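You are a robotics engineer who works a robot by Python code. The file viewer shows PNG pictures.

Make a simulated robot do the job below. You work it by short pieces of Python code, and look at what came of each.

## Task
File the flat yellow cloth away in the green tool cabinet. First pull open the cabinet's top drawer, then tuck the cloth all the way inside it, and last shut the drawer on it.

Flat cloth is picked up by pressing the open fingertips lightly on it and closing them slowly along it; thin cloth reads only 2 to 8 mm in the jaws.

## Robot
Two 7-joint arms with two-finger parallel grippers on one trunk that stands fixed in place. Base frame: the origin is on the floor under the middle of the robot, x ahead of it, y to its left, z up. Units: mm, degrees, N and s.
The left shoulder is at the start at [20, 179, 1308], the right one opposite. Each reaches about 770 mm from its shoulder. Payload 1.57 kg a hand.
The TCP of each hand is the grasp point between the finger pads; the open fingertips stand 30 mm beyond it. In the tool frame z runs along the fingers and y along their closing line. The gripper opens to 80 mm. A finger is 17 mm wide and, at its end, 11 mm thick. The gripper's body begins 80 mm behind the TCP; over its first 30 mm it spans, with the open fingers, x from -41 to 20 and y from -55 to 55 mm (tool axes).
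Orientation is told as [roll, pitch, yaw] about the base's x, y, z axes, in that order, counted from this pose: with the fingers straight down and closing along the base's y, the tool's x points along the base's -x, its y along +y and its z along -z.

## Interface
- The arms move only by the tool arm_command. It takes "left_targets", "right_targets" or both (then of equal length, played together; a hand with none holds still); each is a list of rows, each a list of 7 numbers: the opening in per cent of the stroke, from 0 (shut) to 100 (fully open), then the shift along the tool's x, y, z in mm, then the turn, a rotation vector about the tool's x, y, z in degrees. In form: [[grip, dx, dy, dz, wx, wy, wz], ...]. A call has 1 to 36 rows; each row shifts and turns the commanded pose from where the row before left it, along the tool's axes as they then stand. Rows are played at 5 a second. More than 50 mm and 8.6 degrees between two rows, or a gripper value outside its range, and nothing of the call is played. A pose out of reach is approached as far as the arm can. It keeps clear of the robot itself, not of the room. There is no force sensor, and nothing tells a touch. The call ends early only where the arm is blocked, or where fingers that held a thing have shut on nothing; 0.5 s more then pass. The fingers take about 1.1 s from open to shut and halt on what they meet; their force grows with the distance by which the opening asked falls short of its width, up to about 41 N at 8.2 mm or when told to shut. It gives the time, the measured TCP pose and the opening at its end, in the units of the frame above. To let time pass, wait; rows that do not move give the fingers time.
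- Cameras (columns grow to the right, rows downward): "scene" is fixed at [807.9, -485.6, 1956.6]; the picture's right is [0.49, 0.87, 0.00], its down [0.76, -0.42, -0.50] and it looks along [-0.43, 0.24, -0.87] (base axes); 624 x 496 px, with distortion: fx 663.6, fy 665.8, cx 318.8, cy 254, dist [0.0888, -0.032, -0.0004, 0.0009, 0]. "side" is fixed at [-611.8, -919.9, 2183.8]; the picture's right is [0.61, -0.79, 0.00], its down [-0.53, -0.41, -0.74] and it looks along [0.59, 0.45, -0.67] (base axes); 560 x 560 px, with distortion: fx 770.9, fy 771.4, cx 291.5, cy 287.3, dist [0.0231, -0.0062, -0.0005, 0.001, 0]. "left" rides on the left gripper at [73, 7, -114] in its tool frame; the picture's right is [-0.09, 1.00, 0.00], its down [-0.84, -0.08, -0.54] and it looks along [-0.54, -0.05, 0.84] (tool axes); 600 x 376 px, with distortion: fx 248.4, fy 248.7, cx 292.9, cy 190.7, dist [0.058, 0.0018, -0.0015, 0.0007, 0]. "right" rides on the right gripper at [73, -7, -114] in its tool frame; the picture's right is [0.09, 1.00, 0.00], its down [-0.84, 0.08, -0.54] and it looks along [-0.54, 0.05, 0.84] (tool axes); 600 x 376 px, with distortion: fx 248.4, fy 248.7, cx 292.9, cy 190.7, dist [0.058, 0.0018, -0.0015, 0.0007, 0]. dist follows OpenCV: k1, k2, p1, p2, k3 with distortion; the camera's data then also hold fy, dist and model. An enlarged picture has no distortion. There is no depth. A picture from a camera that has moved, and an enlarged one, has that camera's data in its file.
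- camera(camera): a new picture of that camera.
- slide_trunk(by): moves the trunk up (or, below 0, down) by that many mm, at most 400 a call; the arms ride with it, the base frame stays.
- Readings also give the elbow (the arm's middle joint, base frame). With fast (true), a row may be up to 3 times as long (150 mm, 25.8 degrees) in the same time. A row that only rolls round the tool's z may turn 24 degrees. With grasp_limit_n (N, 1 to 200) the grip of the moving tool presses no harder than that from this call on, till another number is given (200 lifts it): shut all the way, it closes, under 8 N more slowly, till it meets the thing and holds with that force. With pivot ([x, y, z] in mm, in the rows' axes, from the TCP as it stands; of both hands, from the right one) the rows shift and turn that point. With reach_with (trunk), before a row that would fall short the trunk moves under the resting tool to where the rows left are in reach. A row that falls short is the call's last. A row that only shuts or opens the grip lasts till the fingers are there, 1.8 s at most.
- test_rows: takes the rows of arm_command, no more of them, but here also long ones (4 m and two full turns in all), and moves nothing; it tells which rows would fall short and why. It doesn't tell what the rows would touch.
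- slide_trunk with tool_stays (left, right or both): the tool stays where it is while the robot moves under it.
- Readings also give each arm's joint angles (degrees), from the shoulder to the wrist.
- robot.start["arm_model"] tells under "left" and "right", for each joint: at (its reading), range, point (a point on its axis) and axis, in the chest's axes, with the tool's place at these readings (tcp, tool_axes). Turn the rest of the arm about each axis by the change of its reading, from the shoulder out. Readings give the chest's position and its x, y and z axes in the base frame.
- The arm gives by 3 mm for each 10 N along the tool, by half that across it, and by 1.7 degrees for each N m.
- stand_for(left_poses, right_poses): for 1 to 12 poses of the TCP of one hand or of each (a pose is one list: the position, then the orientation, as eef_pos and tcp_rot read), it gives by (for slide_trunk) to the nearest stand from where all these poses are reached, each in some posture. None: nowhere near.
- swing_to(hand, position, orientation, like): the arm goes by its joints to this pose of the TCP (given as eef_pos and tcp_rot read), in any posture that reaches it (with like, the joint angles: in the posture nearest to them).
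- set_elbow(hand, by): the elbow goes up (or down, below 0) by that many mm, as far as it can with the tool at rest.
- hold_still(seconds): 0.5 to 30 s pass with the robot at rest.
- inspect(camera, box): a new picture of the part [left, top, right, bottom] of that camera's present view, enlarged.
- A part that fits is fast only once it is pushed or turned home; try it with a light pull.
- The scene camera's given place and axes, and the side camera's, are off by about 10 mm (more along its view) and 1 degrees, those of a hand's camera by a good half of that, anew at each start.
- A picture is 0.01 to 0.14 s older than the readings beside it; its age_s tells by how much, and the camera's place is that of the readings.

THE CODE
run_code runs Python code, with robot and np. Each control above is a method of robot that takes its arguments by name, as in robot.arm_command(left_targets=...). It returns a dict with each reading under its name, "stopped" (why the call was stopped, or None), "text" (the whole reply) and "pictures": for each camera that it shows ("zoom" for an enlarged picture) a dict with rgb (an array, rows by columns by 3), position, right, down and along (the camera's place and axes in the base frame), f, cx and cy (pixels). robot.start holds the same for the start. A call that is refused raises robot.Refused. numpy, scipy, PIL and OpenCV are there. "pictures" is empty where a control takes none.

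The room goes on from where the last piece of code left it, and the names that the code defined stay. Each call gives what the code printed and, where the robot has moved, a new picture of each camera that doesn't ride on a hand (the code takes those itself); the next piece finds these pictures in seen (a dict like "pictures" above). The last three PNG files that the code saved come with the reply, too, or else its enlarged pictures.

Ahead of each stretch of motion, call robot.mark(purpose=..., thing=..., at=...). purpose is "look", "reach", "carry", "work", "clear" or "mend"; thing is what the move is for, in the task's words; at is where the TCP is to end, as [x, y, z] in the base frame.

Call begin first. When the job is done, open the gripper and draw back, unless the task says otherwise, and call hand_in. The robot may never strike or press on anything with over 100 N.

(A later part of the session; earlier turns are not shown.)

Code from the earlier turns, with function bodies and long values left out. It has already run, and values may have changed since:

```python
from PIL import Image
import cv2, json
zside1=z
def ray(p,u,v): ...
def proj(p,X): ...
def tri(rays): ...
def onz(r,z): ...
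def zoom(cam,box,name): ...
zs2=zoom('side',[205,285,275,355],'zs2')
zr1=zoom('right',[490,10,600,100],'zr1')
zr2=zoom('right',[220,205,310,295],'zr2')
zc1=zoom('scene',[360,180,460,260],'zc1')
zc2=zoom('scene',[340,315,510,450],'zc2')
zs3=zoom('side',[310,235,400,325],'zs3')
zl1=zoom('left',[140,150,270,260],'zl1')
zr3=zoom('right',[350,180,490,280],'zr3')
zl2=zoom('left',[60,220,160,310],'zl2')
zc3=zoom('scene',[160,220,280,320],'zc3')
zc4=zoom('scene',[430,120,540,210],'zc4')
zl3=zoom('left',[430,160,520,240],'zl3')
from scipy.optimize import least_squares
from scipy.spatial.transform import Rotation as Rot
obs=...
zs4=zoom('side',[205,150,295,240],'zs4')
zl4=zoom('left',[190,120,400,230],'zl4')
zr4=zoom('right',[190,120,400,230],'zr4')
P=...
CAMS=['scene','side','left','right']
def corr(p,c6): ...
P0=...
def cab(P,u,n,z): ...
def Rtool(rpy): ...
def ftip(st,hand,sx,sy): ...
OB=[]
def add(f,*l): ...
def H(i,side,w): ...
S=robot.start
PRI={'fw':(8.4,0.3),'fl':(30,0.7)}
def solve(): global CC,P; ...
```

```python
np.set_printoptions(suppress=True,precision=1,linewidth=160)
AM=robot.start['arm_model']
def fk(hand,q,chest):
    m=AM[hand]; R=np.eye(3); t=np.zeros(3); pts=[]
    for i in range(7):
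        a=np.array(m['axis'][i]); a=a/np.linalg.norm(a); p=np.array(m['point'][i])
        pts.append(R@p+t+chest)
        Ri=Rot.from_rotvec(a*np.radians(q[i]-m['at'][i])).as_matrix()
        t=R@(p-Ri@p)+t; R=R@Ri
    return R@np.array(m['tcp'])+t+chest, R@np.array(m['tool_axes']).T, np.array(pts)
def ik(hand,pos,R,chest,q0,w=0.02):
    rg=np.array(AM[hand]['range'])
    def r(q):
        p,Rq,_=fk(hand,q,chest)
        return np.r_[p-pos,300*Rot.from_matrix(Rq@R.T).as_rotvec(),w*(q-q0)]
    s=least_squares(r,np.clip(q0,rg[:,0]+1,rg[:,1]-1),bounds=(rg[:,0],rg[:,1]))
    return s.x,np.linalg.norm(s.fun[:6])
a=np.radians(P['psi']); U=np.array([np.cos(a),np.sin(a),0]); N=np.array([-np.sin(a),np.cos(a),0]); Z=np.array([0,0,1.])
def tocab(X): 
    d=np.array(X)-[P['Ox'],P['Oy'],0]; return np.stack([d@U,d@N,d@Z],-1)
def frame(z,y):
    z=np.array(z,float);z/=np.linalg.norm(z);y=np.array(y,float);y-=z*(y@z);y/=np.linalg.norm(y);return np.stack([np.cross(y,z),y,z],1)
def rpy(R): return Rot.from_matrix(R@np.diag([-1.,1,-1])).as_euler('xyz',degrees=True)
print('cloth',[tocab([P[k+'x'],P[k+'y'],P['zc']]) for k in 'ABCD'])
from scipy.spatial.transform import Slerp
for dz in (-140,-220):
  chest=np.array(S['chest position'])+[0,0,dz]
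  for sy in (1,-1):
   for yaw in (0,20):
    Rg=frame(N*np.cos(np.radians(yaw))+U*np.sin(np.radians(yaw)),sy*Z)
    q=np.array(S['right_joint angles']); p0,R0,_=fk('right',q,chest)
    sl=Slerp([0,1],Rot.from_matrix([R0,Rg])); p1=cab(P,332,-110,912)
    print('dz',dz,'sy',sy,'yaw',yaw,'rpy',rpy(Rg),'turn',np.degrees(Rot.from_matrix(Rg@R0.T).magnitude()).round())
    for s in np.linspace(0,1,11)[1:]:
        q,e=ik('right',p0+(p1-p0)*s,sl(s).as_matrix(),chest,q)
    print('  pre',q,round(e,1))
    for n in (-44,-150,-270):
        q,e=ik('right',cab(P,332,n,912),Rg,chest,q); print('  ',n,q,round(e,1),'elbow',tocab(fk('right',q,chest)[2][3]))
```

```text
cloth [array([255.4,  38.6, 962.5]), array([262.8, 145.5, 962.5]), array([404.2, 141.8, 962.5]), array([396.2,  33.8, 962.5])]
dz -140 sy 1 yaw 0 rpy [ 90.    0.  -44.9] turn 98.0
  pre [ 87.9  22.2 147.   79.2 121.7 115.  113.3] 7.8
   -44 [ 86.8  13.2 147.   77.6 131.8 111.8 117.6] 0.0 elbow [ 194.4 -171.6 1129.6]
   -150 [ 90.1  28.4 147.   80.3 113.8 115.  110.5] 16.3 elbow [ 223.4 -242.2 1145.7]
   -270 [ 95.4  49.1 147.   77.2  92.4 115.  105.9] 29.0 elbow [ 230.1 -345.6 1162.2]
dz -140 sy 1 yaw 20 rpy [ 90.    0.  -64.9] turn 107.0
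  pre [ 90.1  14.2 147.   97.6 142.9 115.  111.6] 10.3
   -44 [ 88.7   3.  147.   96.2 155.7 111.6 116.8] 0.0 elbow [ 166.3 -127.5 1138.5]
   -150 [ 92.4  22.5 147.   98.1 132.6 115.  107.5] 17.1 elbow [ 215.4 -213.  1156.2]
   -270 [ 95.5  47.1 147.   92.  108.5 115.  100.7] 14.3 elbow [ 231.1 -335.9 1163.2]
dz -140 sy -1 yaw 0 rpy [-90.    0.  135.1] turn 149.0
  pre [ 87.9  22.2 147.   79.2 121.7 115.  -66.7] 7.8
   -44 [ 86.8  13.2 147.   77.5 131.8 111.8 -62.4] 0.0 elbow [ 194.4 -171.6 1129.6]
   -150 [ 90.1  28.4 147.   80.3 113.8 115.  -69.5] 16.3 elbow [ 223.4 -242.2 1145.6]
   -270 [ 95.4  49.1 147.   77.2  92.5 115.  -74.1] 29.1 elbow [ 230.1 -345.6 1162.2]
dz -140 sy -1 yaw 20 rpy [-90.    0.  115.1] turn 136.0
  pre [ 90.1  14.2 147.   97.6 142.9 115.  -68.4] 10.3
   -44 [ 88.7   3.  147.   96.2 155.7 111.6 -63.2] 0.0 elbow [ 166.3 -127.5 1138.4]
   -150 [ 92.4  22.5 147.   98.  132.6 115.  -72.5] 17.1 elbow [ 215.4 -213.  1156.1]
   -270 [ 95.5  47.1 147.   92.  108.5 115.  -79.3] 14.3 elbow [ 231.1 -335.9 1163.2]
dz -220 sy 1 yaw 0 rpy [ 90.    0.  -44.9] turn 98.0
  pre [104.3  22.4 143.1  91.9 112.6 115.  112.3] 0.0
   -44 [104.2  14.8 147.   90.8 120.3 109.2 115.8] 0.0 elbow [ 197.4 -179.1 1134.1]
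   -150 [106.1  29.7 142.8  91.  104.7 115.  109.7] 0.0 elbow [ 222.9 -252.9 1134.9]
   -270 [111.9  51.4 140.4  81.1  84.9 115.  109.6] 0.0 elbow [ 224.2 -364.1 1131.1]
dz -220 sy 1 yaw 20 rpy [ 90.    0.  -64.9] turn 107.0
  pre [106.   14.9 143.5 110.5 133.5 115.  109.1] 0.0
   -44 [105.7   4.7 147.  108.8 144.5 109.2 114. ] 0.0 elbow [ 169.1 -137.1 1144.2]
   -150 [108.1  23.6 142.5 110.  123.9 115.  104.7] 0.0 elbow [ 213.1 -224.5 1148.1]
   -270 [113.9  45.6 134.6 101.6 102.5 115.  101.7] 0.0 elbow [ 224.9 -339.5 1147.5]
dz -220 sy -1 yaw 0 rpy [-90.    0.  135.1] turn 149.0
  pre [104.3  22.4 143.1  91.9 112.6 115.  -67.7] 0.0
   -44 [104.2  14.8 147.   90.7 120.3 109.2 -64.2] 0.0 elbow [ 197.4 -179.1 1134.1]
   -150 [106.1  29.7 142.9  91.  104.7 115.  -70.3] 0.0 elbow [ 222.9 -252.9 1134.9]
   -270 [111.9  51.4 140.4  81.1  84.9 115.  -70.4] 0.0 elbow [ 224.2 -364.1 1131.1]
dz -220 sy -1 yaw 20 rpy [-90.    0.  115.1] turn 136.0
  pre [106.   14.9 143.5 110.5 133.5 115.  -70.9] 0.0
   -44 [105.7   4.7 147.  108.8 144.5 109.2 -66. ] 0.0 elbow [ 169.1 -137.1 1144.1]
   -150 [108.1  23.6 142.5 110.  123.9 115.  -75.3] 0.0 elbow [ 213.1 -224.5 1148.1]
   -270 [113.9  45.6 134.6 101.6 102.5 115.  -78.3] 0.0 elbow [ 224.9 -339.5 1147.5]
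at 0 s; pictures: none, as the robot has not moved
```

```python
def margin(hand,q):
    rg=np.array(AM[hand]['range']); return np.minimum(q-rg[:,0],rg[:,1]-q)
def ik3(hand,pos,R,chest,q3,q0):
    def r(x):
        q=np.insert(x,2,q3); p,Rq,_=fk(hand,q,chest)
        return np.r_[p-pos,300*Rot.from_matrix(Rq@R.T).as_rotvec()]
    s=least_squares(r,np.delete(q0,2)); q=np.insert(s.x,2,q3)
    return q,np.linalg.norm(s.fun)
Rg=frame(N,Z)
for dz in (-140,-220):
  chest=np.array(S['chest position'])+[0,0,dz]
  for n in (-44,-260):
    print('dz',dz,'n',n)
    q=np.array([87,13,147,77,131,111,117.])
    for q3 in range(140,-141,-35):
        q,e=ik3('right',cab(P,332,n,912),Rg,chest,q3,q); print('  ',q,round(e,1),margin('right',q).min().round(),'elbow',tocab(fk('right',q,chest)[2][3]))
print(robot.stand_for(right_poses=[list(cab(P,332,n,912))+list(rpy(Rg)) for n in (-44,-150,-260)])['text'])
```

```text
dz -140 n -44
   [ 83.3   8.6 140.   77.6 141.1 116.1 122.6] 0.0 -1.0 elbow [ 182.  -155.4 1114.1]
   [ 61.4  -5.6 105.   77.6 190.9 123.1 153.9] 0.0 -27.0 elbow [ 118.5 -130.5 1022.5]
   [ 37.3  -4.5  70.   77.6 233.3 109.  178.4] 0.0 -69.0 elbow [  73.1 -182.3  941.9]
   [ 16.2  11.8  35.   77.6 269.   81.9 187.6] 0.0 -105.0 elbow [  64.6 -292.5  904.8]
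   [  6.8  39.    0.   77.6 310.9  52.9 176.4] 0.0 -147.0 elbow [ 108.1 -401.2  947.5]
   [ 16.2  58.7 -35.   77.6 355.7  42.7 149.6] 0.0 -192.0 elbow [ 157.9 -432.3 1016.7]
   [ 37.2  66.3 -70.   77.6 384.8  45.1 130.9] 0.0 -221.0 elbow [ 186.5 -425.5 1062. ]
   [  61.4   66.7 -105.    77.6  404.6   51.   119.4] 0.0 -241.0 elbow [ 205.7 -407.4 1095.3]
   [  83.3   60.4 -140.    77.6  424.1   61.1  110.7] 0.0 -260.0 elbow [ 222.7 -373.  1128.7]
dz -140 n -260
   [ 74.9  37.5 140.   68.3 121.5 132.3 115.2] 0.0 -17.0 elbow [ 221.5 -299.9 1090.6]
   [ 45.9  20.9 105.   68.3 204.9 142.4 161.8] 0.0 -41.0 elbow [ 160.8 -272.5  980.8]
   [ 15.3  22.1  70.   68.3 265.  116.9 184.6] 0.0 -101.0 elbow [  89.7 -350.4  920.8]
   [-13.2  41.2  35.   68.3 311.7  85.5 174.1] 0.0 -148.0 elbow [  66.1 -472.3  960.6]
   [-28.6  69.4   0.   68.3 364.   73.3 144.3] 0.0 -200.0 elbow [ 115.1 -520.3 1065.2]
   [-13.2  81.6 -35.   68.3 386.9  77.  130.6] 0.0 -223.0 elbow [ 148.1 -506.  1106.8]
   [ 15.3  84.4 -70.   68.3 394.2  79.3 126.5] 0.0 -230.0 elbow [ 159.4 -496.7 1118.3]
   [  45.8   84.5 -105.    68.3  399.1   81.2  124. ] 0.0 -235.0 elbow [ 166.9 -489.3 1125.2]
   [  74.9   82.3 -140.    68.3  405.4   84.1  120.8] 0.0 -241.0 elbow [ 176.7 -478.  1133.1]
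dz -220 n -44
   [ 99.7   8.8 140.   90.8 129.6 115.7 120.8] 0.0 -1.0 elbow [ 185.4 -153.4 1115.6]
   [ 73.1  -8.6 105.   90.8 183.2 130.  158.1] 0.0 -19.0 elbow [ 124.7 -102.8  997. ]
   [ 44.6  -7.3  70.   90.8 230.2 115.9 190.5] 0.0 -66.0 elbow [  82.6 -152.8  887.7]
   [ 18.8  12.9  35.   90.8 266.3  83.  203.6] 0.0 -102.0 elbow [  76.4 -288.4  831. ]
   [  5.9  48.6   0.   90.8 312.2  44.9 189.2] 0.0 -148.0 elbow [ 128.1 -431.   900.3]
   [ 18.8  69.7 -35.   90.8 360.7  35.1 155.2] 0.0 -197.0 elbow [ 170.6 -457.7  986.2]
   [ 44.6  75.7 -70.   90.8 384.1  37.3 138. ] 0.0 -220.0 elbow [ 187.8 -452.1 1026.1]
   [  73.1   76.  -105.    90.8  398.7   41.2  128. ] 0.0 -235.0 elbow [ 198.7 -441.7 1053.7]
   [  99.7   71.1 -140.    90.8  414.1   48.1  118.7] 0.0 -250.0 elbow [ 210.5 -421.1 1086.3]
dz -220 n -260
   [110.2  48.7 140.   82.4  87.7 116.3 109.1] 0.0 -1.0 elbow [ 226.7 -350.  1130.1]
   [ 61.2  21.1 105.   82.3 192.7 152.9 164.9] 0.0 -38.0 elbow [ 191.8 -243.2  956.2]
   [ 18.7  22.9  70.   82.4 270.3 118.2 202.4] 0.0 -106.0 elbow [ 102.3 -342.9  847.7]
   [-56.7  70.8  35.   82.4 362.7  67.4 153.8] 0.0 -199.0 elbow [  99.1 -547.2 1025.3]
   [-47.1  90.    0.   70.9 391.9  80.3 134.8] 28.7 -228.0 elbow [ 159.  -502.8 1068.1]
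   [-37.2 109.2 -35.   82.4 417.5  88.6 117.8] 0.0 -254.0 elbow [ 185.2 -461.3 1138.8]
   [ 18.7  98.1 -70.   82.4 397.2  75.8 129.6] 0.0 -233.0 elbow [ 149.  -513.9 1106.1]
   [  61.2   97.9 -105.    82.4  389.    72.4  135.1] 0.0 -225.0 elbow [ 135.6 -527.5 1088.6]
   [ 155.9  131.3 -140.    82.4  321.4   76.5  182.7] 0.0 -157.0 elbow [  64.9 -511.1  916.9]
by: -300.0
at 0 s; pictures: scene, side
```

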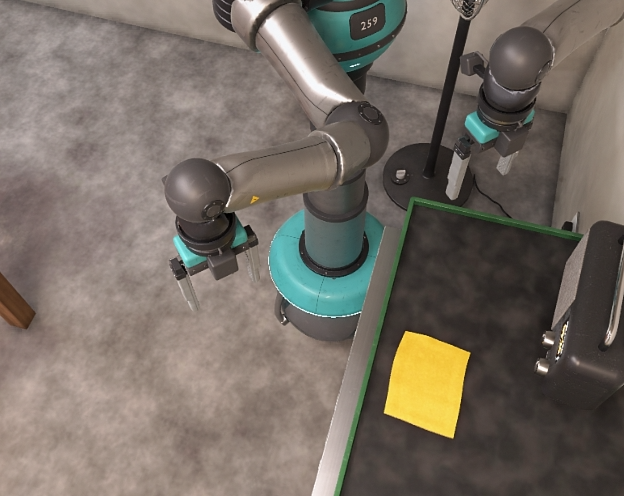

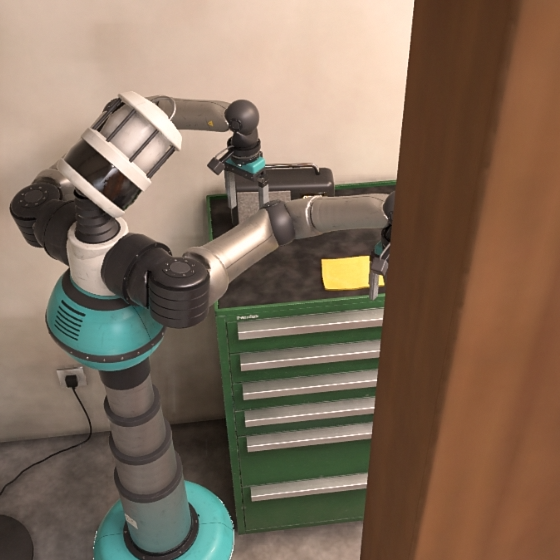

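```python
sc=corr(S['pictures']['scene'],CC['scene']); sd_=corr(S['pictures']['side'],CC['side']); L0=corr(left0,CC['left']); R0_=corr(right0,CC['right'])
print('post foot',onz(ray(sc,26,328),0),onz(ray(sc,35,314),0))
print('post in side',ray(sd_,415,0),ray(sd_,361,559))
print('vise',tocab(onz(ray(R0_,60,283),900)),tocab(onz(ray(R0_,60,283),1000)))
# radio
for nm,l in {'knob1':[(sc,546,340),(L0,309,243),(R0_,534,284)],'knob2':[(sc,540,367),(L0,289,258),(R0_,501,293)],'grille TR':[(L0,336,277),(corr(zs4,CC['side']),530,255)],'grille TL':[(sc,567,262),(corr(zs4,CC['side']),198,264)]}.items():
    X,e=tri([ray(*x) for x in l]); print(nm,tocab(X),np.round(e,1))
for dz in (-130,):
    chest=np.array(S['chest position'])+[0,0,dz]
    q0=np.array(S['right_joint angles'])
    q1,e=ik3('right',cab(P,332,-150,912),Rg,chest,-70,np.array([55,75,-95,78,36,55,124.])); print(q1,e)
    pa=fk('right',q0,chest)[0];pb=fk('right',q1,chest)[0]
    for s in np.linspace(0,1,11):
        p,R,pts=fk('right',q0+(q1-q0)*s,chest); d=(pb-pa)/np.linalg.norm(pb-pa)
        print(round(s,1),'tcp',p,tocab(p),'dev',np.linalg.norm(p-(pa+d*np.clip((p-pa)@d,0,np.linalg.norm(pb-pa)))).round(),'wrist',pts[5],'elb',pts[3])
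    cc=np.mean([[P[k+'x'],P[k+'y'],P['zm']+3] for k in 'ABCD'],0); print(cc,tocab(cc))
    for az in (-45,-32):
      for tilt in (20,25,30,35):
        for du in (0,-25):
            h=np.array([np.cos(np.radians(az)),np.sin(np.radians(az)),0]); zt=h*np.sin(np.radians(tilt))-Z*np.cos(np.radians(tilt))
            Rc=frame(zt,np.cross(Z,h)); q,e=ik('left',cc+du*U-30*zt,Rc,chest,np.array(S['left_joint angles']))
            print(az,tilt,du,q,round(e,1),'elbow',tocab(fk('left',q,chest)[2][3]))
```

```text
post foot [-408.8 -883.9    0. ] [-442.6 -845.1    0. ]
post in side (array([-617.8, -929.5, 2194.4]), array([ 0.8,  0.5, -0.4])) (array([-617.8, -929.5, 2194.4]), array([ 0.4,  0.2, -0.9]))
vise [1015.7 -234.5  900. ] [ 830.1 -245.5 1000. ]
knob1 [ 231.8  246.7 1012.6] [0.6 2.  1.8]
knob2 [ 278.3  242.7 1012.8] [0.5 3.  2.8]
grille TR [ 200.2  260.6 1092.7] [0.3 0.3]
grille TL [  91.1  266.2 1071.4] [30.1 30.1]
[ 26.8  76.5 -70.   75.7  29.5  60.6 127.4] 6.735232619962336e-12
0.0 tcp [ 365.8 -399.9 1038.1] [ 341.9 -221.9 1038.1] dev 0.0 wrist [ 366.  -400.1 1248.1] elb [ 308.1 -159.2 1140.1]
0.1 tcp [ 317.3 -480.4 1086.9] [ 364.3 -313.2 1086.9] dev 106.0 wrist [ 360.2 -409.1 1279.7] elb [ 304.3 -199.1 1119. ]
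0.2 tcp [ 273.5 -529.  1159.7] [ 367.7 -378.5 1159.7] dev 200.0 wrist [ 365.6 -403.  1300.3] elb [ 293.9 -237.4 1099. ]
0.3 tcp [ 249.8 -539.8 1244.3] [ 358.5 -402.8 1244.3] dev 275.0 wrist [ 381.7 -387.4 1303.4] elb [ 277.6 -273.7 1081.4]
0.4 tcp [ 256.9 -513.9 1321.5] [ 345.2 -379.6 1321.5] dev 324.0 wrist [ 404.4 -369.2 1284.5] elb [ 256.1 -307.8 1067. ]
0.5 tcp [ 296.3 -460.4 1369.2] [ 335.4 -313.8 1369.2] dev 344.0 wrist [ 426.5 -355.7 1242. ] elb [ 230.3 -339.6 1056.8]
0.6 tcp [ 358.8 -394.8 1368.5] [ 333.3 -223.2 1368.5] dev 331.0 wrist [ 438.8 -353.1 1178.9] elb [ 200.8 -368.9 1051.7]
0.7 tcp [ 424.8 -335.6 1310.2] [ 338.3 -134.8 1310.2] dev 286.0 wrist [ 432.7 -365.5 1102.5] elb [ 168.8 -395.7 1052.6]
0.8 tcp [ 469.2 -300.6 1199.3] [ 345.   -78.6 1199.3] dev 216.0 wrist [ 401.8 -394.3 1023.8] elb [ 135.2 -419.4 1060.5]
0.9 tcp [ 468.9 -301.7 1056. ] [ 345.6  -79.6 1056. ] dev 133.0 wrist [ 343.8 -437.6  956. ] elb [ 101.6 -439.5 1076. ]
1.0 tcp [ 409.6 -342.   912. ] [ 332. -150.  912.] dev 0.0 wrist [ 261.3 -490.7  912. ] elb [  69.6 -455.4 1099.3]
[ 577.3 -170.4  958.2] [329.6  89.9 958.2]
-45 20 0 [  91.5  -13.5  -93.8   37.   -90.    66.5 -172. ] 27.7 elbow [ -50.2   71.4 1184.1]
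-45 20 -25 [  91.5  -10.2  -92.8   41.4  -90.    68.4 -172. ] 10.8 elbow [ -57.9   86.3 1184.9]
-45 25 0 [  91.   -11.3  -94.3   39.7  -90.    62.  -172. ] 14.0 elbow [ -55.1   81.3 1181.6]
-45 25 -25 [  89.7   -6.8  -90.2   46.5  -94.    65.  -170.8] 0.0 elbow [ -66.8  101.3 1177.1]
-45 30 0 [  90.3   -8.8  -94.7   42.9  -90.4   57.1 -172. ] 1.3 elbow [ -61.4   92.5 1178.1]
-45 30 -25 [  88.9   -1.2  -90.9   57.   -98.1   59.5 -164.6] 0.0 elbow [ -83.3  124.4 1172.7]
-45 35 0 [  87.7   -3.3  -91.4   52.9  -99.2   53.4 -165.9] 0.0 elbow [ -76.8  115.5 1166.4]
-45 35 -25 [  88.1    3.2  -92.    65.1 -102.7   54.  -159. ] 0.0 elbow [ -98.   141.5 1168.1]
-32 20 0 [  90.4  -23.   -90.    18.8  -93.4   69.2 -169.6] 13.1 elbow [ -32.6   26.  1180.5]
-32 20 -25 [  91.4  -15.6  -92.4   33.1  -92.9   70.5 -162.2] 0.1 elbow [ -45.5   61.3 1184.1]
-32 25 0 [  90.4  -19.3  -93.    26.8  -93.5   64.7 -164.5] 0.1 elbow [ -38.5   44.2 1179.2]
-32 25 -25 [  91.2   -8.2  -93.5   48.7  -97.9   65.5 -152.6] 0.0 elbow [ -63.    95.  1183.1]
-32 30 0 [  90.4  -10.7  -94.6   44.7  -99.7   59.8 -152.7] 0.0 elbow [ -56.5   83.9 1178.3]
-32 30 -25 [  91.    -3.3  -94.7   59.1 -103.4   60.9 -144.9] 0.0 elbow [ -76.9  116.  1181.3]
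-32 35 0 [  90.1   -5.7  -96.2   55.4 -106.1   55.1 -144. ] 0.0 elbow [ -69.8  105.9 1176.4]
-32 35 -25 [  90.5    0.5  -96.    67.2 -110.    56.8 -137.6] 0.0 elbow [ -88.9  131.4 1178.4]
at 0 s; pictures: none, as the robot has not moved
```

```python
def mkrows(p0,R0,wps):
    # wps: list of (pos,R,grip) absolute, one row each
    rows=[];p=np.array(p0,float);R=R0
    for q,Rq,g in wps:
        rows.append([float(g)]+[float(x) for x in R.T@(np.array(q)-p)]+[float(x) for x in np.degrees(Rot.from_matrix(R.T@Rq).as_rotvec())]);p=np.array(q,float);R=Rq
    return rows
def seg(p0,R0,p1,R1,g0,g1=None,n=None,mm=40,deg=7.5):
    if g1 is None: g1=g0
    if n is None: n=int(max(1,np.ceil(np.linalg.norm(np.array(p1)-p0)/mm),np.ceil(np.degrees(Rot.from_matrix(R1@R0.T).magnitude())/deg)))
    sl=Slerp([0,1],Rot.from_matrix([R0,R1]))
    return [(np.array(p0)+(np.array(p1)-p0)*s,sl(s).as_matrix(),g0+(g1-g0)*s) for s in np.linspace(0,1,n+1)[1:]]
def Rh(pitch,yaw,sy=1):
    h=N*np.cos(np.radians(yaw))+U*np.sin(np.radians(yaw))
    return Rot.from_rotvec(-U*np.radians(pitch)).as_matrix()@frame(h,sy*Z)
print(Rh(10,0)[:,2].round(2).tolist())
pR=np.array(S['right_eef_pos']);RR=Rtool(S['right_tcp_rot'])
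for dz,pitch,yaw,u in [(-150,0,0,332),(-150,10,0,332),(-150,15,0,332),(-170,10,0,332),(-230,0,0,332),(-230,10,0,332),(-150,10,0,280),(-150,10,20,332),(-150,10,20,400)]:
    Rg=Rh(pitch,yaw); g=cab(P,u,-44,912-dz)
    w=seg(pR,RR,g-70*N,Rg,100)+seg(g-70*N,Rg,g,Rg,100)+seg(g,Rg,g-220*N,Rg,100)
    r=robot.test_rows(right_targets=mkrows(pR,RR,w)); print(dz,pitch,yaw,u,len(w),r['text'][:600]); print()
```

```text
[0.7, 0.7, -0.17]
-150 0 0 332 22 right hand would fall short: row 20, 22 (row 20: joint 3, 6 at its end (1 is at the shoulder); short by 36.0 mm and 1.0 degrees; another posture of the arm reaches the last pose; with reach_with the robot looks for a place from which the rows are in reach)

-150 10 0 332 20 every row is in reach

-150 15 0 332 20 every row is in reach

-170 10 0 332 20 every row is in reach

-230 0 0 332 22 every row is in reach

-230 10 0 332 20 every row is in reach

-150 10 0 280 20 every row is in reach

-150 10 20 332 22 every row is in reach

-150 10 20 400 22 every row is in reach
at 0 s; pictures: scene, side
```

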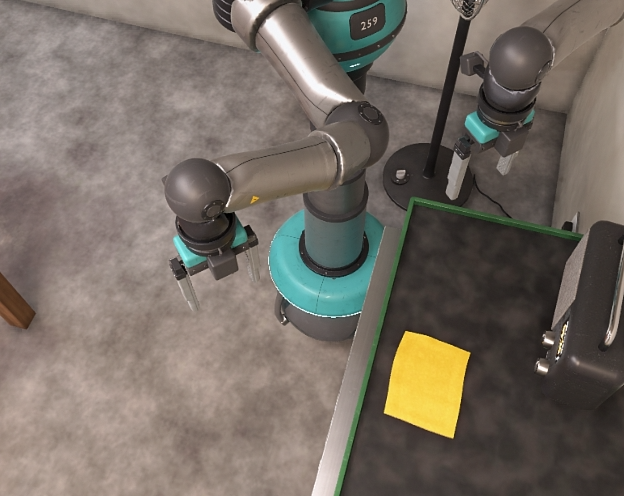

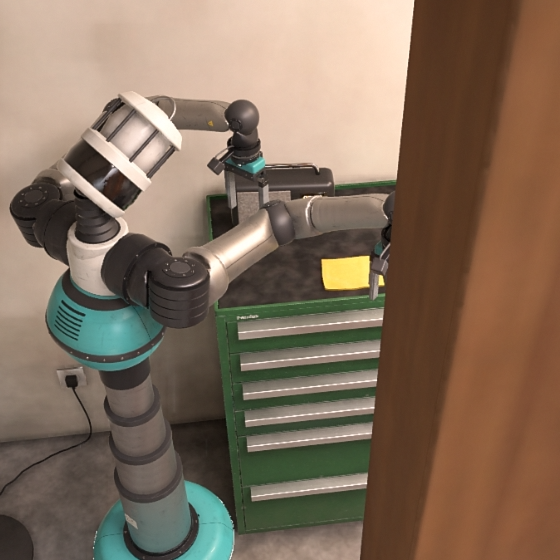

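```python
print('fan base',onz(ray(sc,428,177),30),onz(ray(sd_,26,545),20))
for dz,pitch,yaw,u,tr in [(-160,5,0,332,220),(-160,8,0,332,220),(-160,8,0,332,260),(-160,8,10,332,260),(-160,6,10,332,260),(-160,10,0,332,260)]:
    Rg=Rh(pitch,yaw); g=cab(P,u,-44,912-dz)
    w=seg(pR,RR,g-70*N,Rg,100)+seg(g-70*N,Rg,g,Rg,100)+seg(g,Rg,g-tr*N,Rg,100,mm=20)
    r=robot.test_rows(right_targets=mkrows(pR,RR,w)); print(dz,pitch,yaw,u,tr,len(w),r['text'][:400])
```

```text
fan base [-264.   550.3   30. ] [-165.6  480.5   20. ]
-160 5 0 332 220 27 every row is in reach
-160 8 0 332 220 27 every row is in reach
-160 8 0 332 260 28 every row is in reach
-160 8 10 332 260 28 every row is in reach
-160 6 10 332 260 28 every row is in reach
-160 10 0 332 260 27 every row is in reach
at 0 s; pictures: scene, side
```

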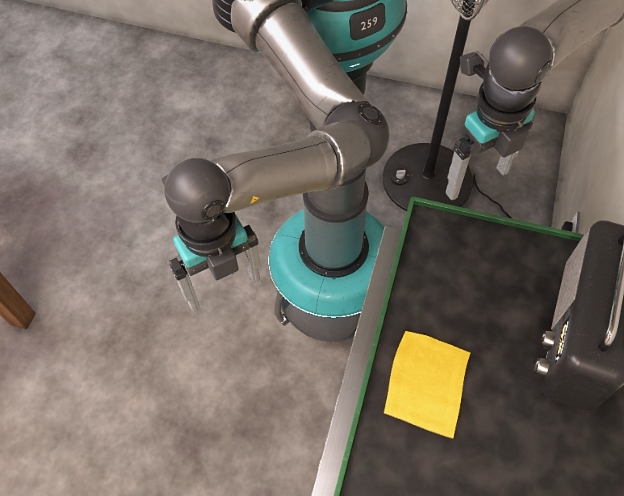

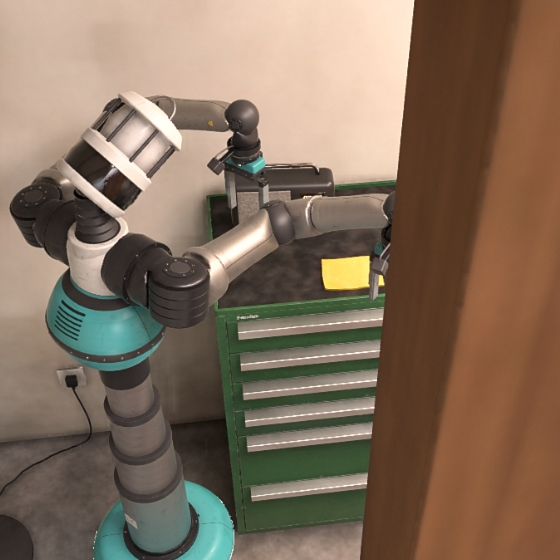

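```python
def show(r):
    print('stopped',r['stopped'],'t',r['clock'],'chest',r.get('chest position'))
    for h in ('left','right'):
        print(h,r[h+'_eef_pos'],tocab(r[h+'_eef_pos']),r[h+'_tcp_rot'],'w',r[h+'_grip_width'],'q',r[h+'_joint angles'],'elb',tocab(r[h+'_elbow']))
def pose(r,h): return np.array(r[h+'_eef_pos']),Rtool(r[h+'_tcp_rot'])
Rg=Rh(5,0); G=cab(P,332,-44,913.5)
robot.mark(purpose='reach',thing="top drawer's pull",at=[float(x) for x in G])
r=robot.slide_trunk(by=-160); show(r)
p,R=pose(r,'right')
w=seg(p,R,G-60*N,Rg,100,65)
rows=mkrows(p,R,w)
t=robot.test_rows(right_targets=rows)['text']; print(t)
if 'every row' in t:
    r=robot.arm_command(right_targets=rows); show(r); print(r['text'][:200])
    r1=r; cr1=robot.camera(camera='right')['pictures']['right']
    im=cv2.resize(cr1['rgb'],None,fx=2,fy=2,interpolation=cv2.INTER_CUBIC); q=corr(cr1,CC['right'])
    for n_,z_ in [(P['nf'],P['h1']),(P['nb'],P['h1']),(P['nf'],P['h1']-P['lip']),(P['nf'],P['h2']),(P['nb'],P['h2'])]:
        for uv in proj(q,[cab(P,u,n_,z_) for u in np.linspace(150,620,20)]): cv2.circle(im,tuple((uv*2+0.5).round().astype(int).tolist()),2,(255,0,0),-1)
    Image.fromarray(im).save('r1.png')
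```

```text
stopped None t 2.7 chest [-0.3, 0.4, 1151.0]
left [400.9, -0.3, 1037.7] [  84.6   85.9 1037.7] [0.0, -0.1, 0.0] w 79.8 q [99.9, 18.8, -84.2, 91.4, -80.4, 98.6, -106.2] elb [-159.8  189.6 1201.8]
right [366.4, -399.8, 1008.5] [ 342.2 -221.4 1008.5] [0.0, 0.0, 0.0] w 80.0 q [79.7, -8.8, 64.4, 95.9, 98.5, 114.6, 97.0] elb [ 133.5  -92.8 1111.2]
every row is in reach
stopped None t 5.7 chest [1.1, 1.4, 1148.5]
left [400.9, -0.3, 1037.2] [  84.6   85.9 1037.2] [0.0, -0.1, 0.0] w 79.8 q [100.0, 18.7, -84.1, 91.3, -80.3, 98.7, -106.2] elb [-161.1  189.5 1199.9]
right [441.7, -310.5, 912.0] [ 332.5 -105.   912. ] [85.0, 0.2, -44.7] w 51.6 q [96.2, 22.9, 147.0, 85.7, 114.2, 109.9, 111.1] elb [ 218.4 -217.  1153.7]
clock: 5.7
left_eef_pos: [400.9, -0.3, 1037.2]
left_tcp_rot: [0.0, -0.1, 0.0]
left_grip_width: 79.8
left_joint angles: [100.0, 18.7, -84.1, 91.3, -80.3, 98.7, -106.2]
left_elbow: [300.0, 246.6, 1199.9
at 6 s; pictures: scene, side, r1.png
```

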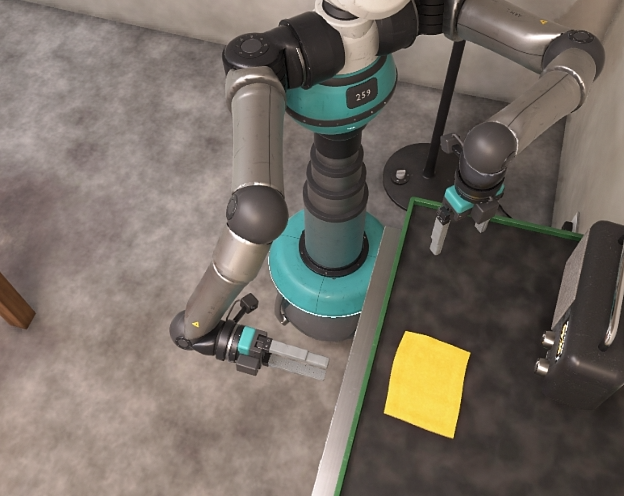

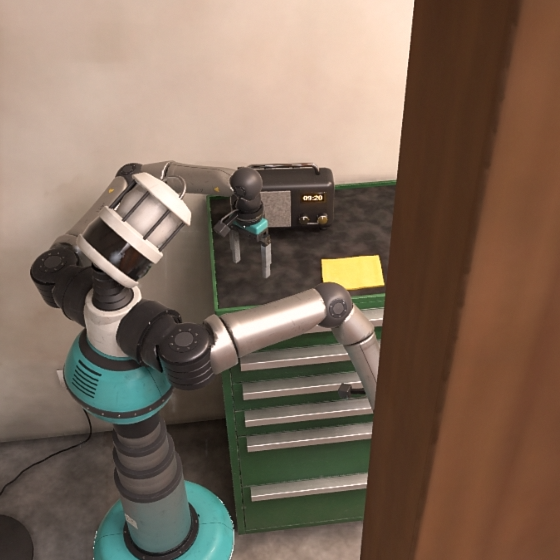

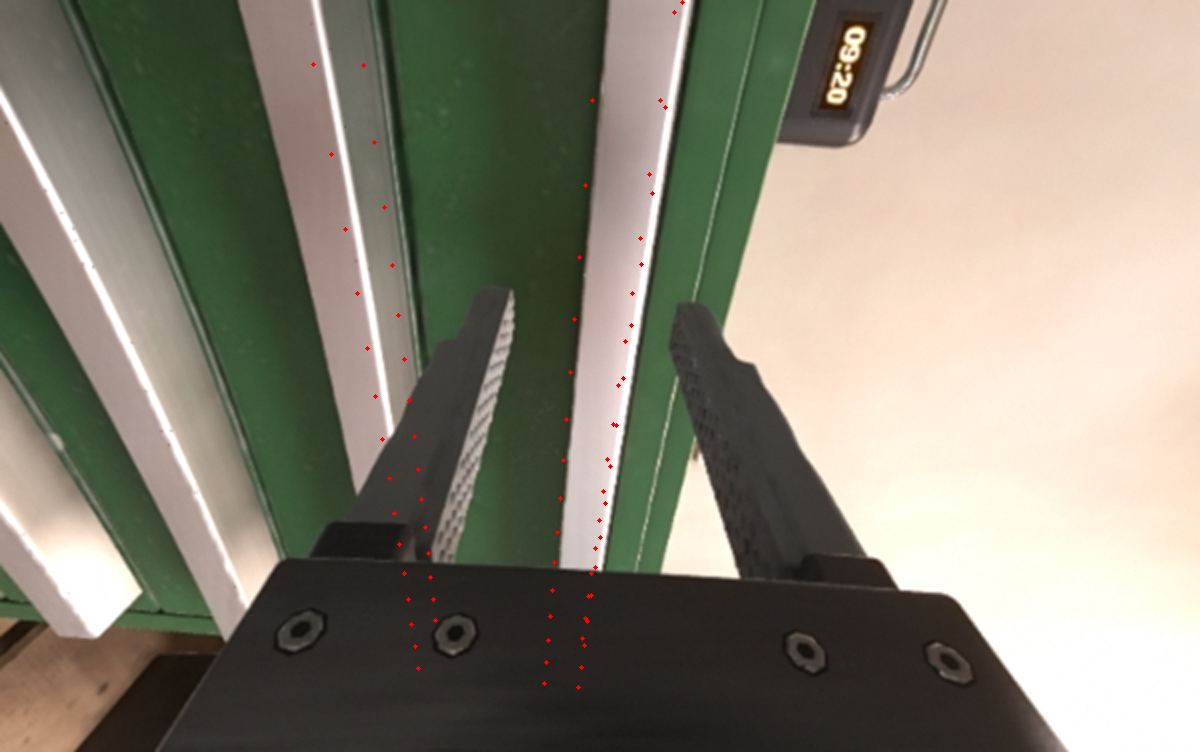

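```python
def onn(r_,n):
    o,d=r_; return o+d*(n-tocab(o)[1])/(d@N)
q=corr(cr1,CC['right'])
for nm,uv,n_ in [('lipbot',(600,100),-42.5),('lipbot',(581,300),-42.5),('lipbot',(564,500),-42.5),('top',(677,100),-42),('top',(645,300),-42),('top',(614,500),-42),('rimtop',(766,200),-8.5),('rimtop',(740,290),-8.5),('h2back',(389,140),-8.5),('h2front',(345,150),-42)]:
    print(nm,tocab(onn(ray(q,uv[0]/2-.25,uv[1]/2-.25),n_)))
zc5=zoom('scene',[280,330,390,410],'zc5')
zr5=zoom('right',[0,250,110,335],'zr5')
cl1=robot.camera(camera='left')['pictures']['left']; Image.fromarray(cl1['rgb']).resize((1200,752),Image.LANCZOS).save('l1.png')
```

```text
lipbot [273.5 -42.5 903.5]
lipbot [339.5 -42.5 903. ]
lipbot [447.5 -42.5 903.3]
top [271.5 -42.  927. ]
top [336.8 -42.  927.4]
top [443.8 -42.  928. ]
rimtop [303.6  -8.5 970.8]
rimtop [341.2  -8.5 970.5]
h2back [297.1  -8.5 820.6]
h2front [296.5 -42.  819.7]
zc5 (497, 624, 3) 3773.5 220.1 -406.7
zr5 (377, 600, 3) 1133.1 1321.8 -253.8
at 6 s; pictures: zc5.png, zr5.png, l1.png
```

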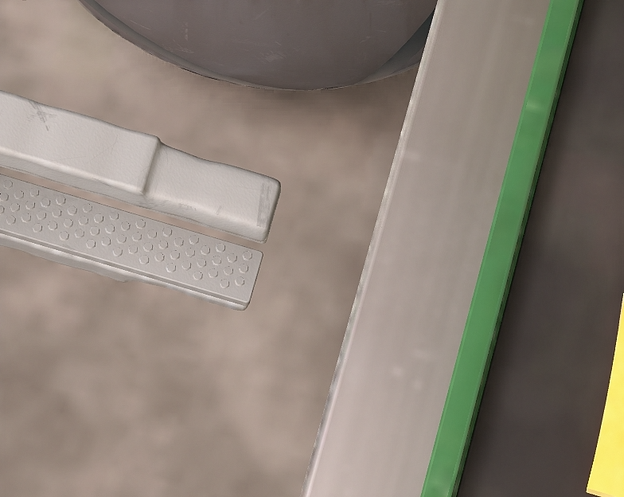

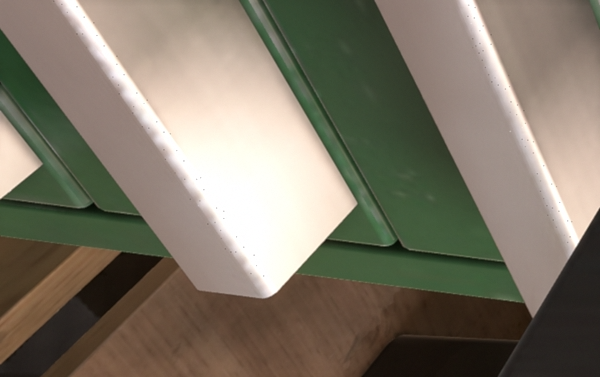

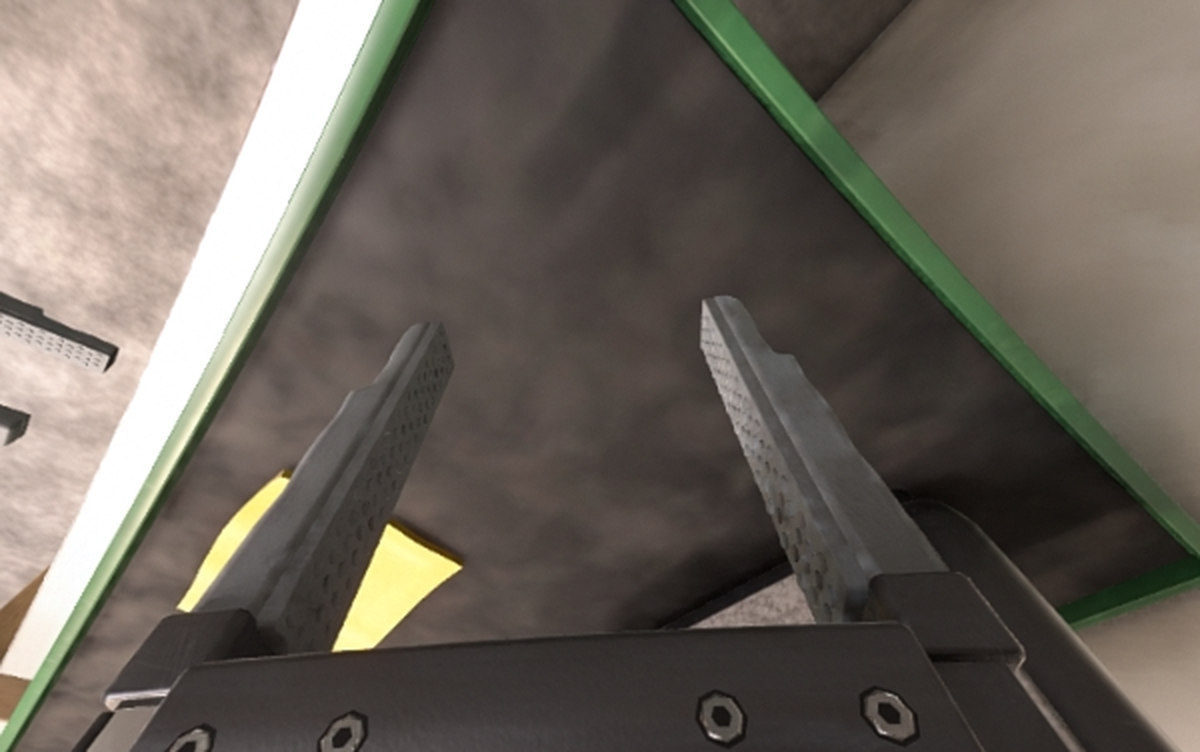

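```python
zl5=robot.inspect(camera='left',box=[70,215,250,330])['pictures']['zoom']
zc6=robot.inspect(camera='scene',box=[400,180,510,268])['pictures']['zoom']
zs6=robot.inspect(camera='side',box=[205,215,300,310])['pictures']['zoom']
zs7=robot.inspect(camera='side',box=[310,235,400,325])['pictures']['zoom']
G=cab(P,332,-45,916.5)
p,R=pose(r,'right')
w=seg(p,R,G-12*N,Rg,65,55,n=2)+seg(G-12*N,Rg,G,Rg,55,50,n=1)
r=robot.arm_command(right_targets=mkrows(p,R,w)+[[0,0,0,0,0,0,0]]); show(r)
cr2=robot.camera(camera='right')['pictures']['right']; Image.fromarray(cr2['rgb']).resize((1200,752),Image.LANCZOS).save('r2.png')
zc7=zoom('scene',[280,330,390,410],'zc7')
```

```text
stopped None t 7.3 chest [-0.4, -1.1, 1146.6]
left [401.0, -1.6, 1036.7] [  85.6   85.  1036.7] [0.0, 0.0, 0.0] w 79.8 q [100.1, 18.7, -84.0, 91.2, -80.1, 98.9, -106.2] elb [-160.2  190.1 1199.3]
right [486.2, -267.3, 917.1] [333.5 -43.  917.1] [85.7, 0.0, -45.1] w 26.1 q [96.3, 13.8, 147.2, 85.6, 123.7, 107.0, 115.5] elb [ 199.  -173.6 1156.5]
zc7 (497, 624, 3) 3773.5 220.1 -406.7
at 7 s; pictures: scene, side, r2.png, zc7.png
```

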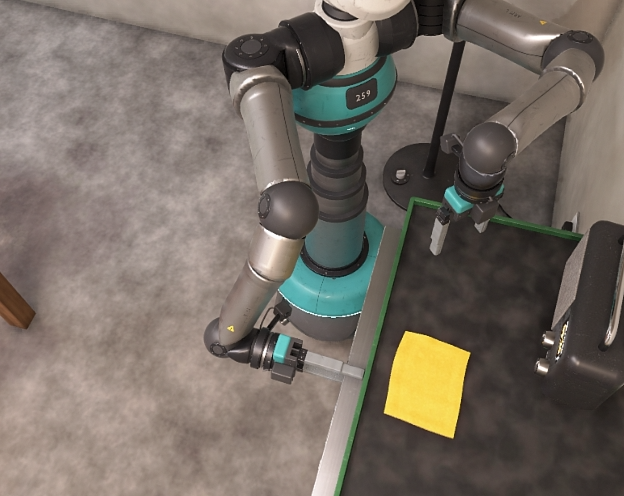

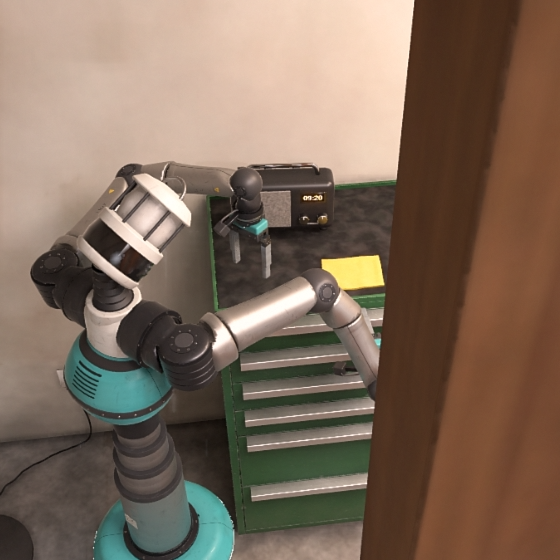

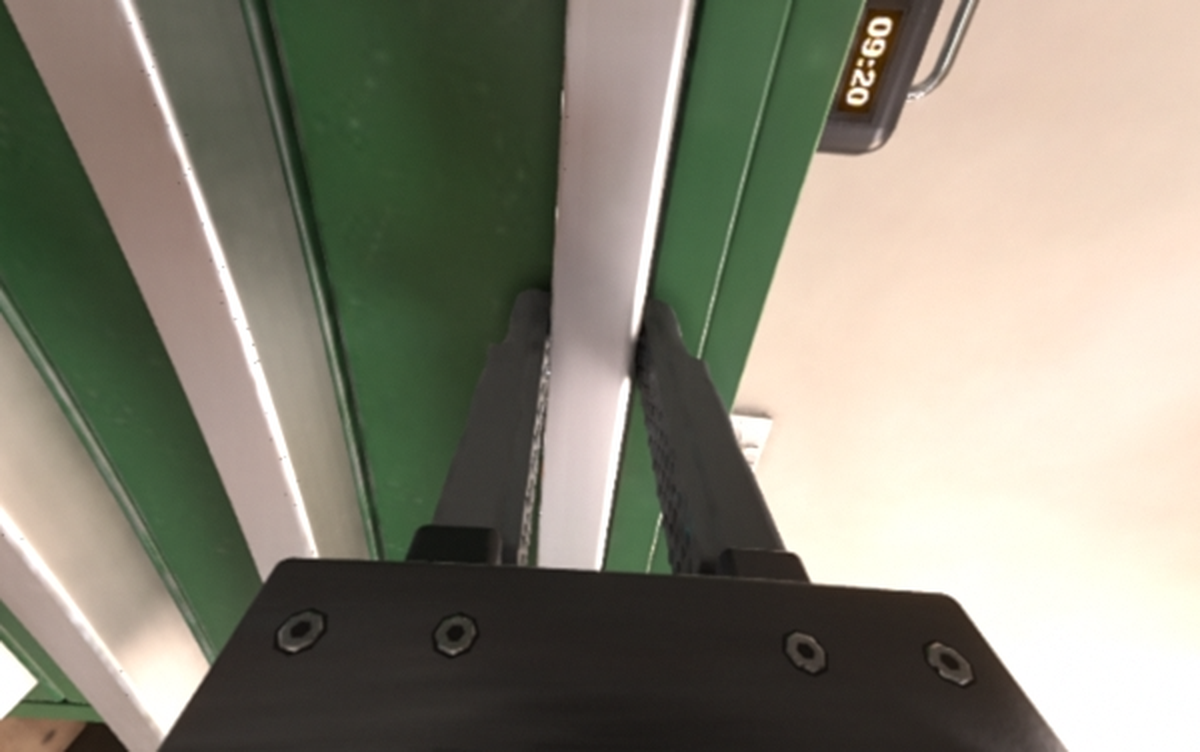

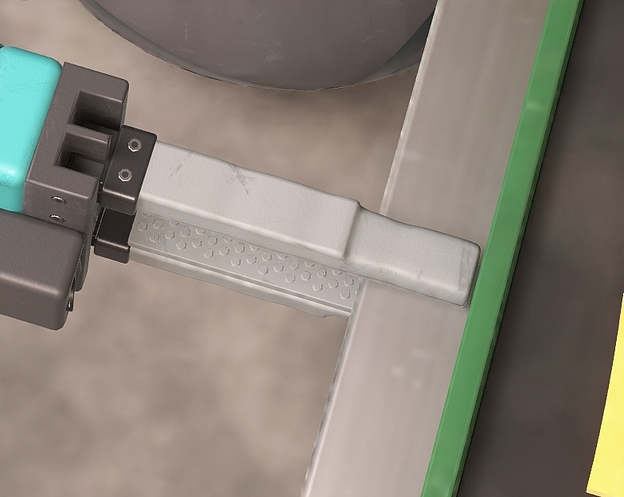

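```python
r_closed=r
steps=[4,8,12,18,24,28,28,28,28,22,14,6]
d=Rh(4.7,0.1).T@(-N)
rows=[[0]+[float(x) for x in d*s]+[0,0,0] for s in steps]
t=robot.test_rows(right_targets=rows)['text']; print(t)
if 'every row' in t:
    robot.mark(purpose='work',thing='top drawer',at=[float(x) for x in G-220*N])
    r=robot.arm_command(right_targets=rows); show(r)
    cr3=robot.camera(camera='right')['pictures']['right']; Image.fromarray(cr3['rgb']).resize((1200,752),Image.LANCZOS).save('r3.png')
    cl3=robot.camera(camera='left')['pictures']['left']; Image.fromarray(cl3['rgb']).resize((1200,752),Image.LANCZOS).save('l3.png')
```

```text
every row is in reach
stopped None t 10.1 chest [1.3, -1.3, 1149.0]
left [401.5, -0.9, 1036.6] [  85.5   85.9 1036.6] [0.0, 0.0, 0.0] w 79.8 q [100.5, 18.8, -84.9, 91.3, -79.8, 98.1, -106.3] elb [-161.9  188.  1202.3]
right [330.0, -423.4, 916.3] [ 333.1 -263.8  916.3] [86.7, 0.1, -45.0] w 25.2 q [96.3, 48.7, 146.6, 75.9, 92.3, 115.9, 107.5] elb [ 231.9 -341.2 1146.2]
at 10 s; pictures: scene, side, r3.png, l3.png
```

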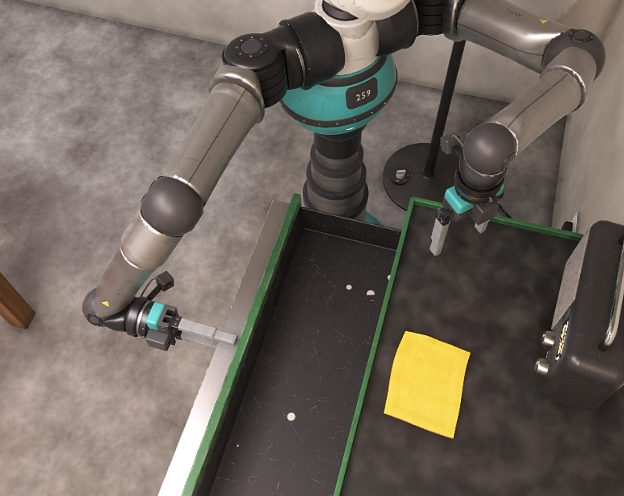

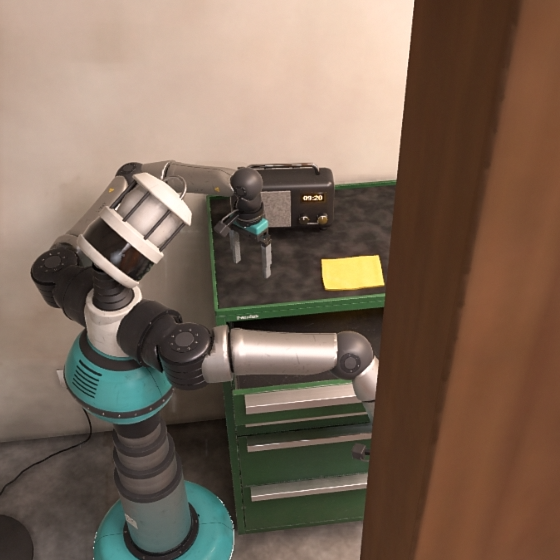

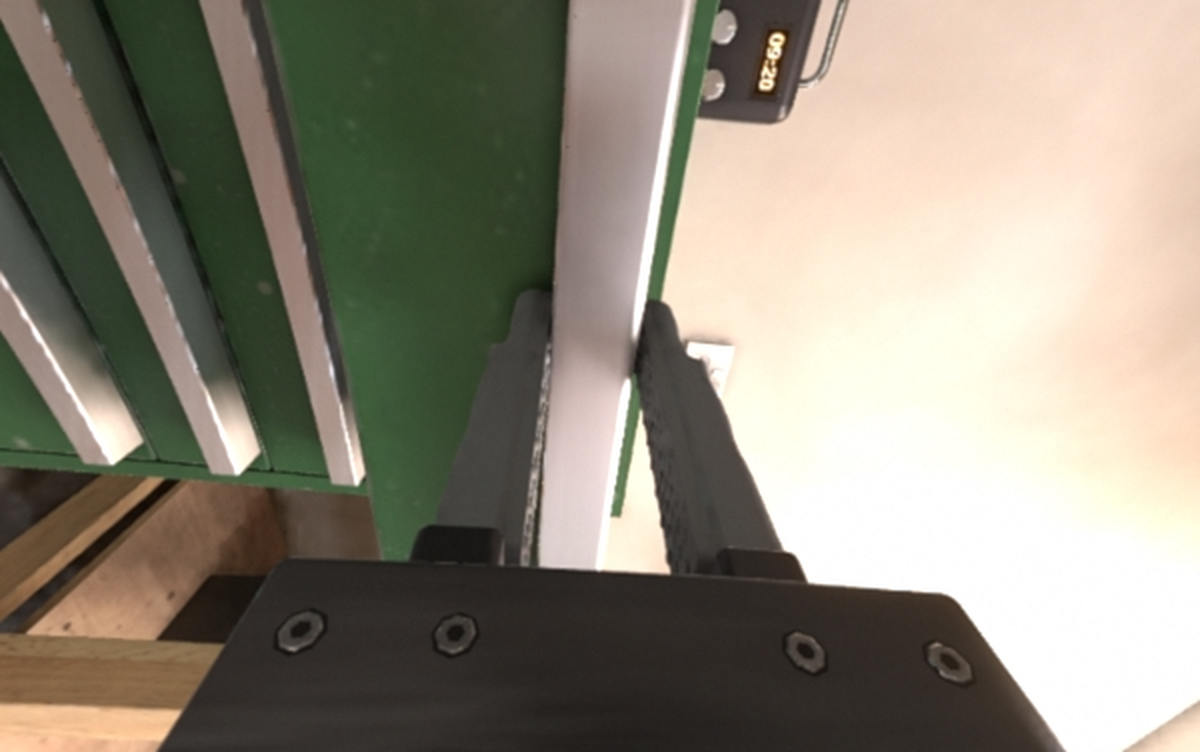

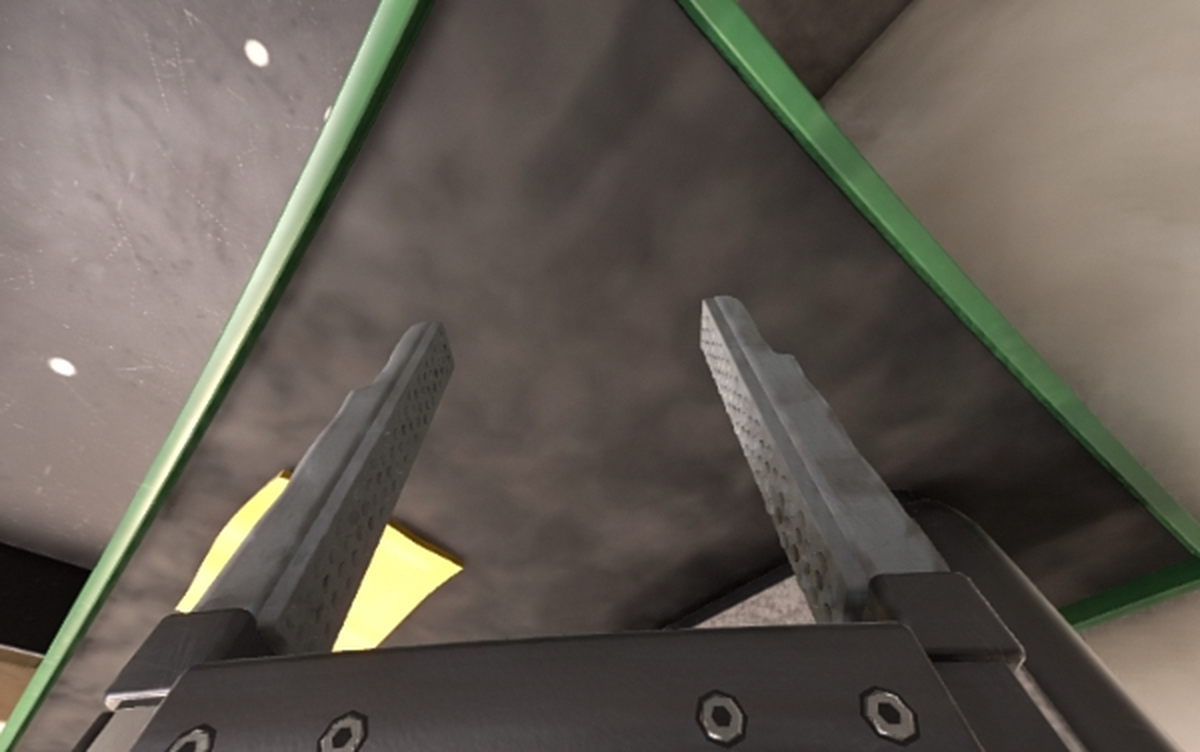

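```python
r_open=r
for nm,z in [('zl5',zl5),('zc6',zc6),('zs6',zs6)]:
    im=z['rgb']; Image.fromarray(im).resize((im.shape[1]*2,im.shape[0]*2),Image.LANCZOS).save(nm+'.png')
def blob(p,u,v,rad=9):
    g=p['rgb'].astype(float).mean(2); u=int(u);v=int(v); w=g[v-rad:v+rad+1,u-rad:u+rad+1]; m=np.clip(w-(np.median(w)+w.max())/2,0,None)
    yy,xx=np.mgrid[v-rad:v+rad+1,u-rad:u+rad+1]; return (xx*m).sum()/m.sum(),(yy*m).sum()/m.sum()
sc3=seen['scene']
for a_,b_ in [((348,287),(128,26)),((291,416),(31,183))]:
    X,e=tri([ray(corr(sc3,CC['scene']),*blob(sc3,*a_)),ray(corr(cl3,CC['left']),*blob(cl3,*b_,12))]); print(tocab(X),e)
print('front panel inner top',tocab(onz(ray(sc,246,350),933)),'outer',tocab(onz(ray(sc,236,350),933)))
```

```text
[136.3 -84.  833.6] [0.2699212260578694, 0.2699212260578372]
[ 405.4 -117.8  833.6] [0.07297973734531436, 0.07297973734540188]
front panel inner top [ 346.8 -209.9  933. ] outer [ 351.3 -225.9  933. ]
at 10 s; pictures: zl5.png, zc6.png, zs6.png
```

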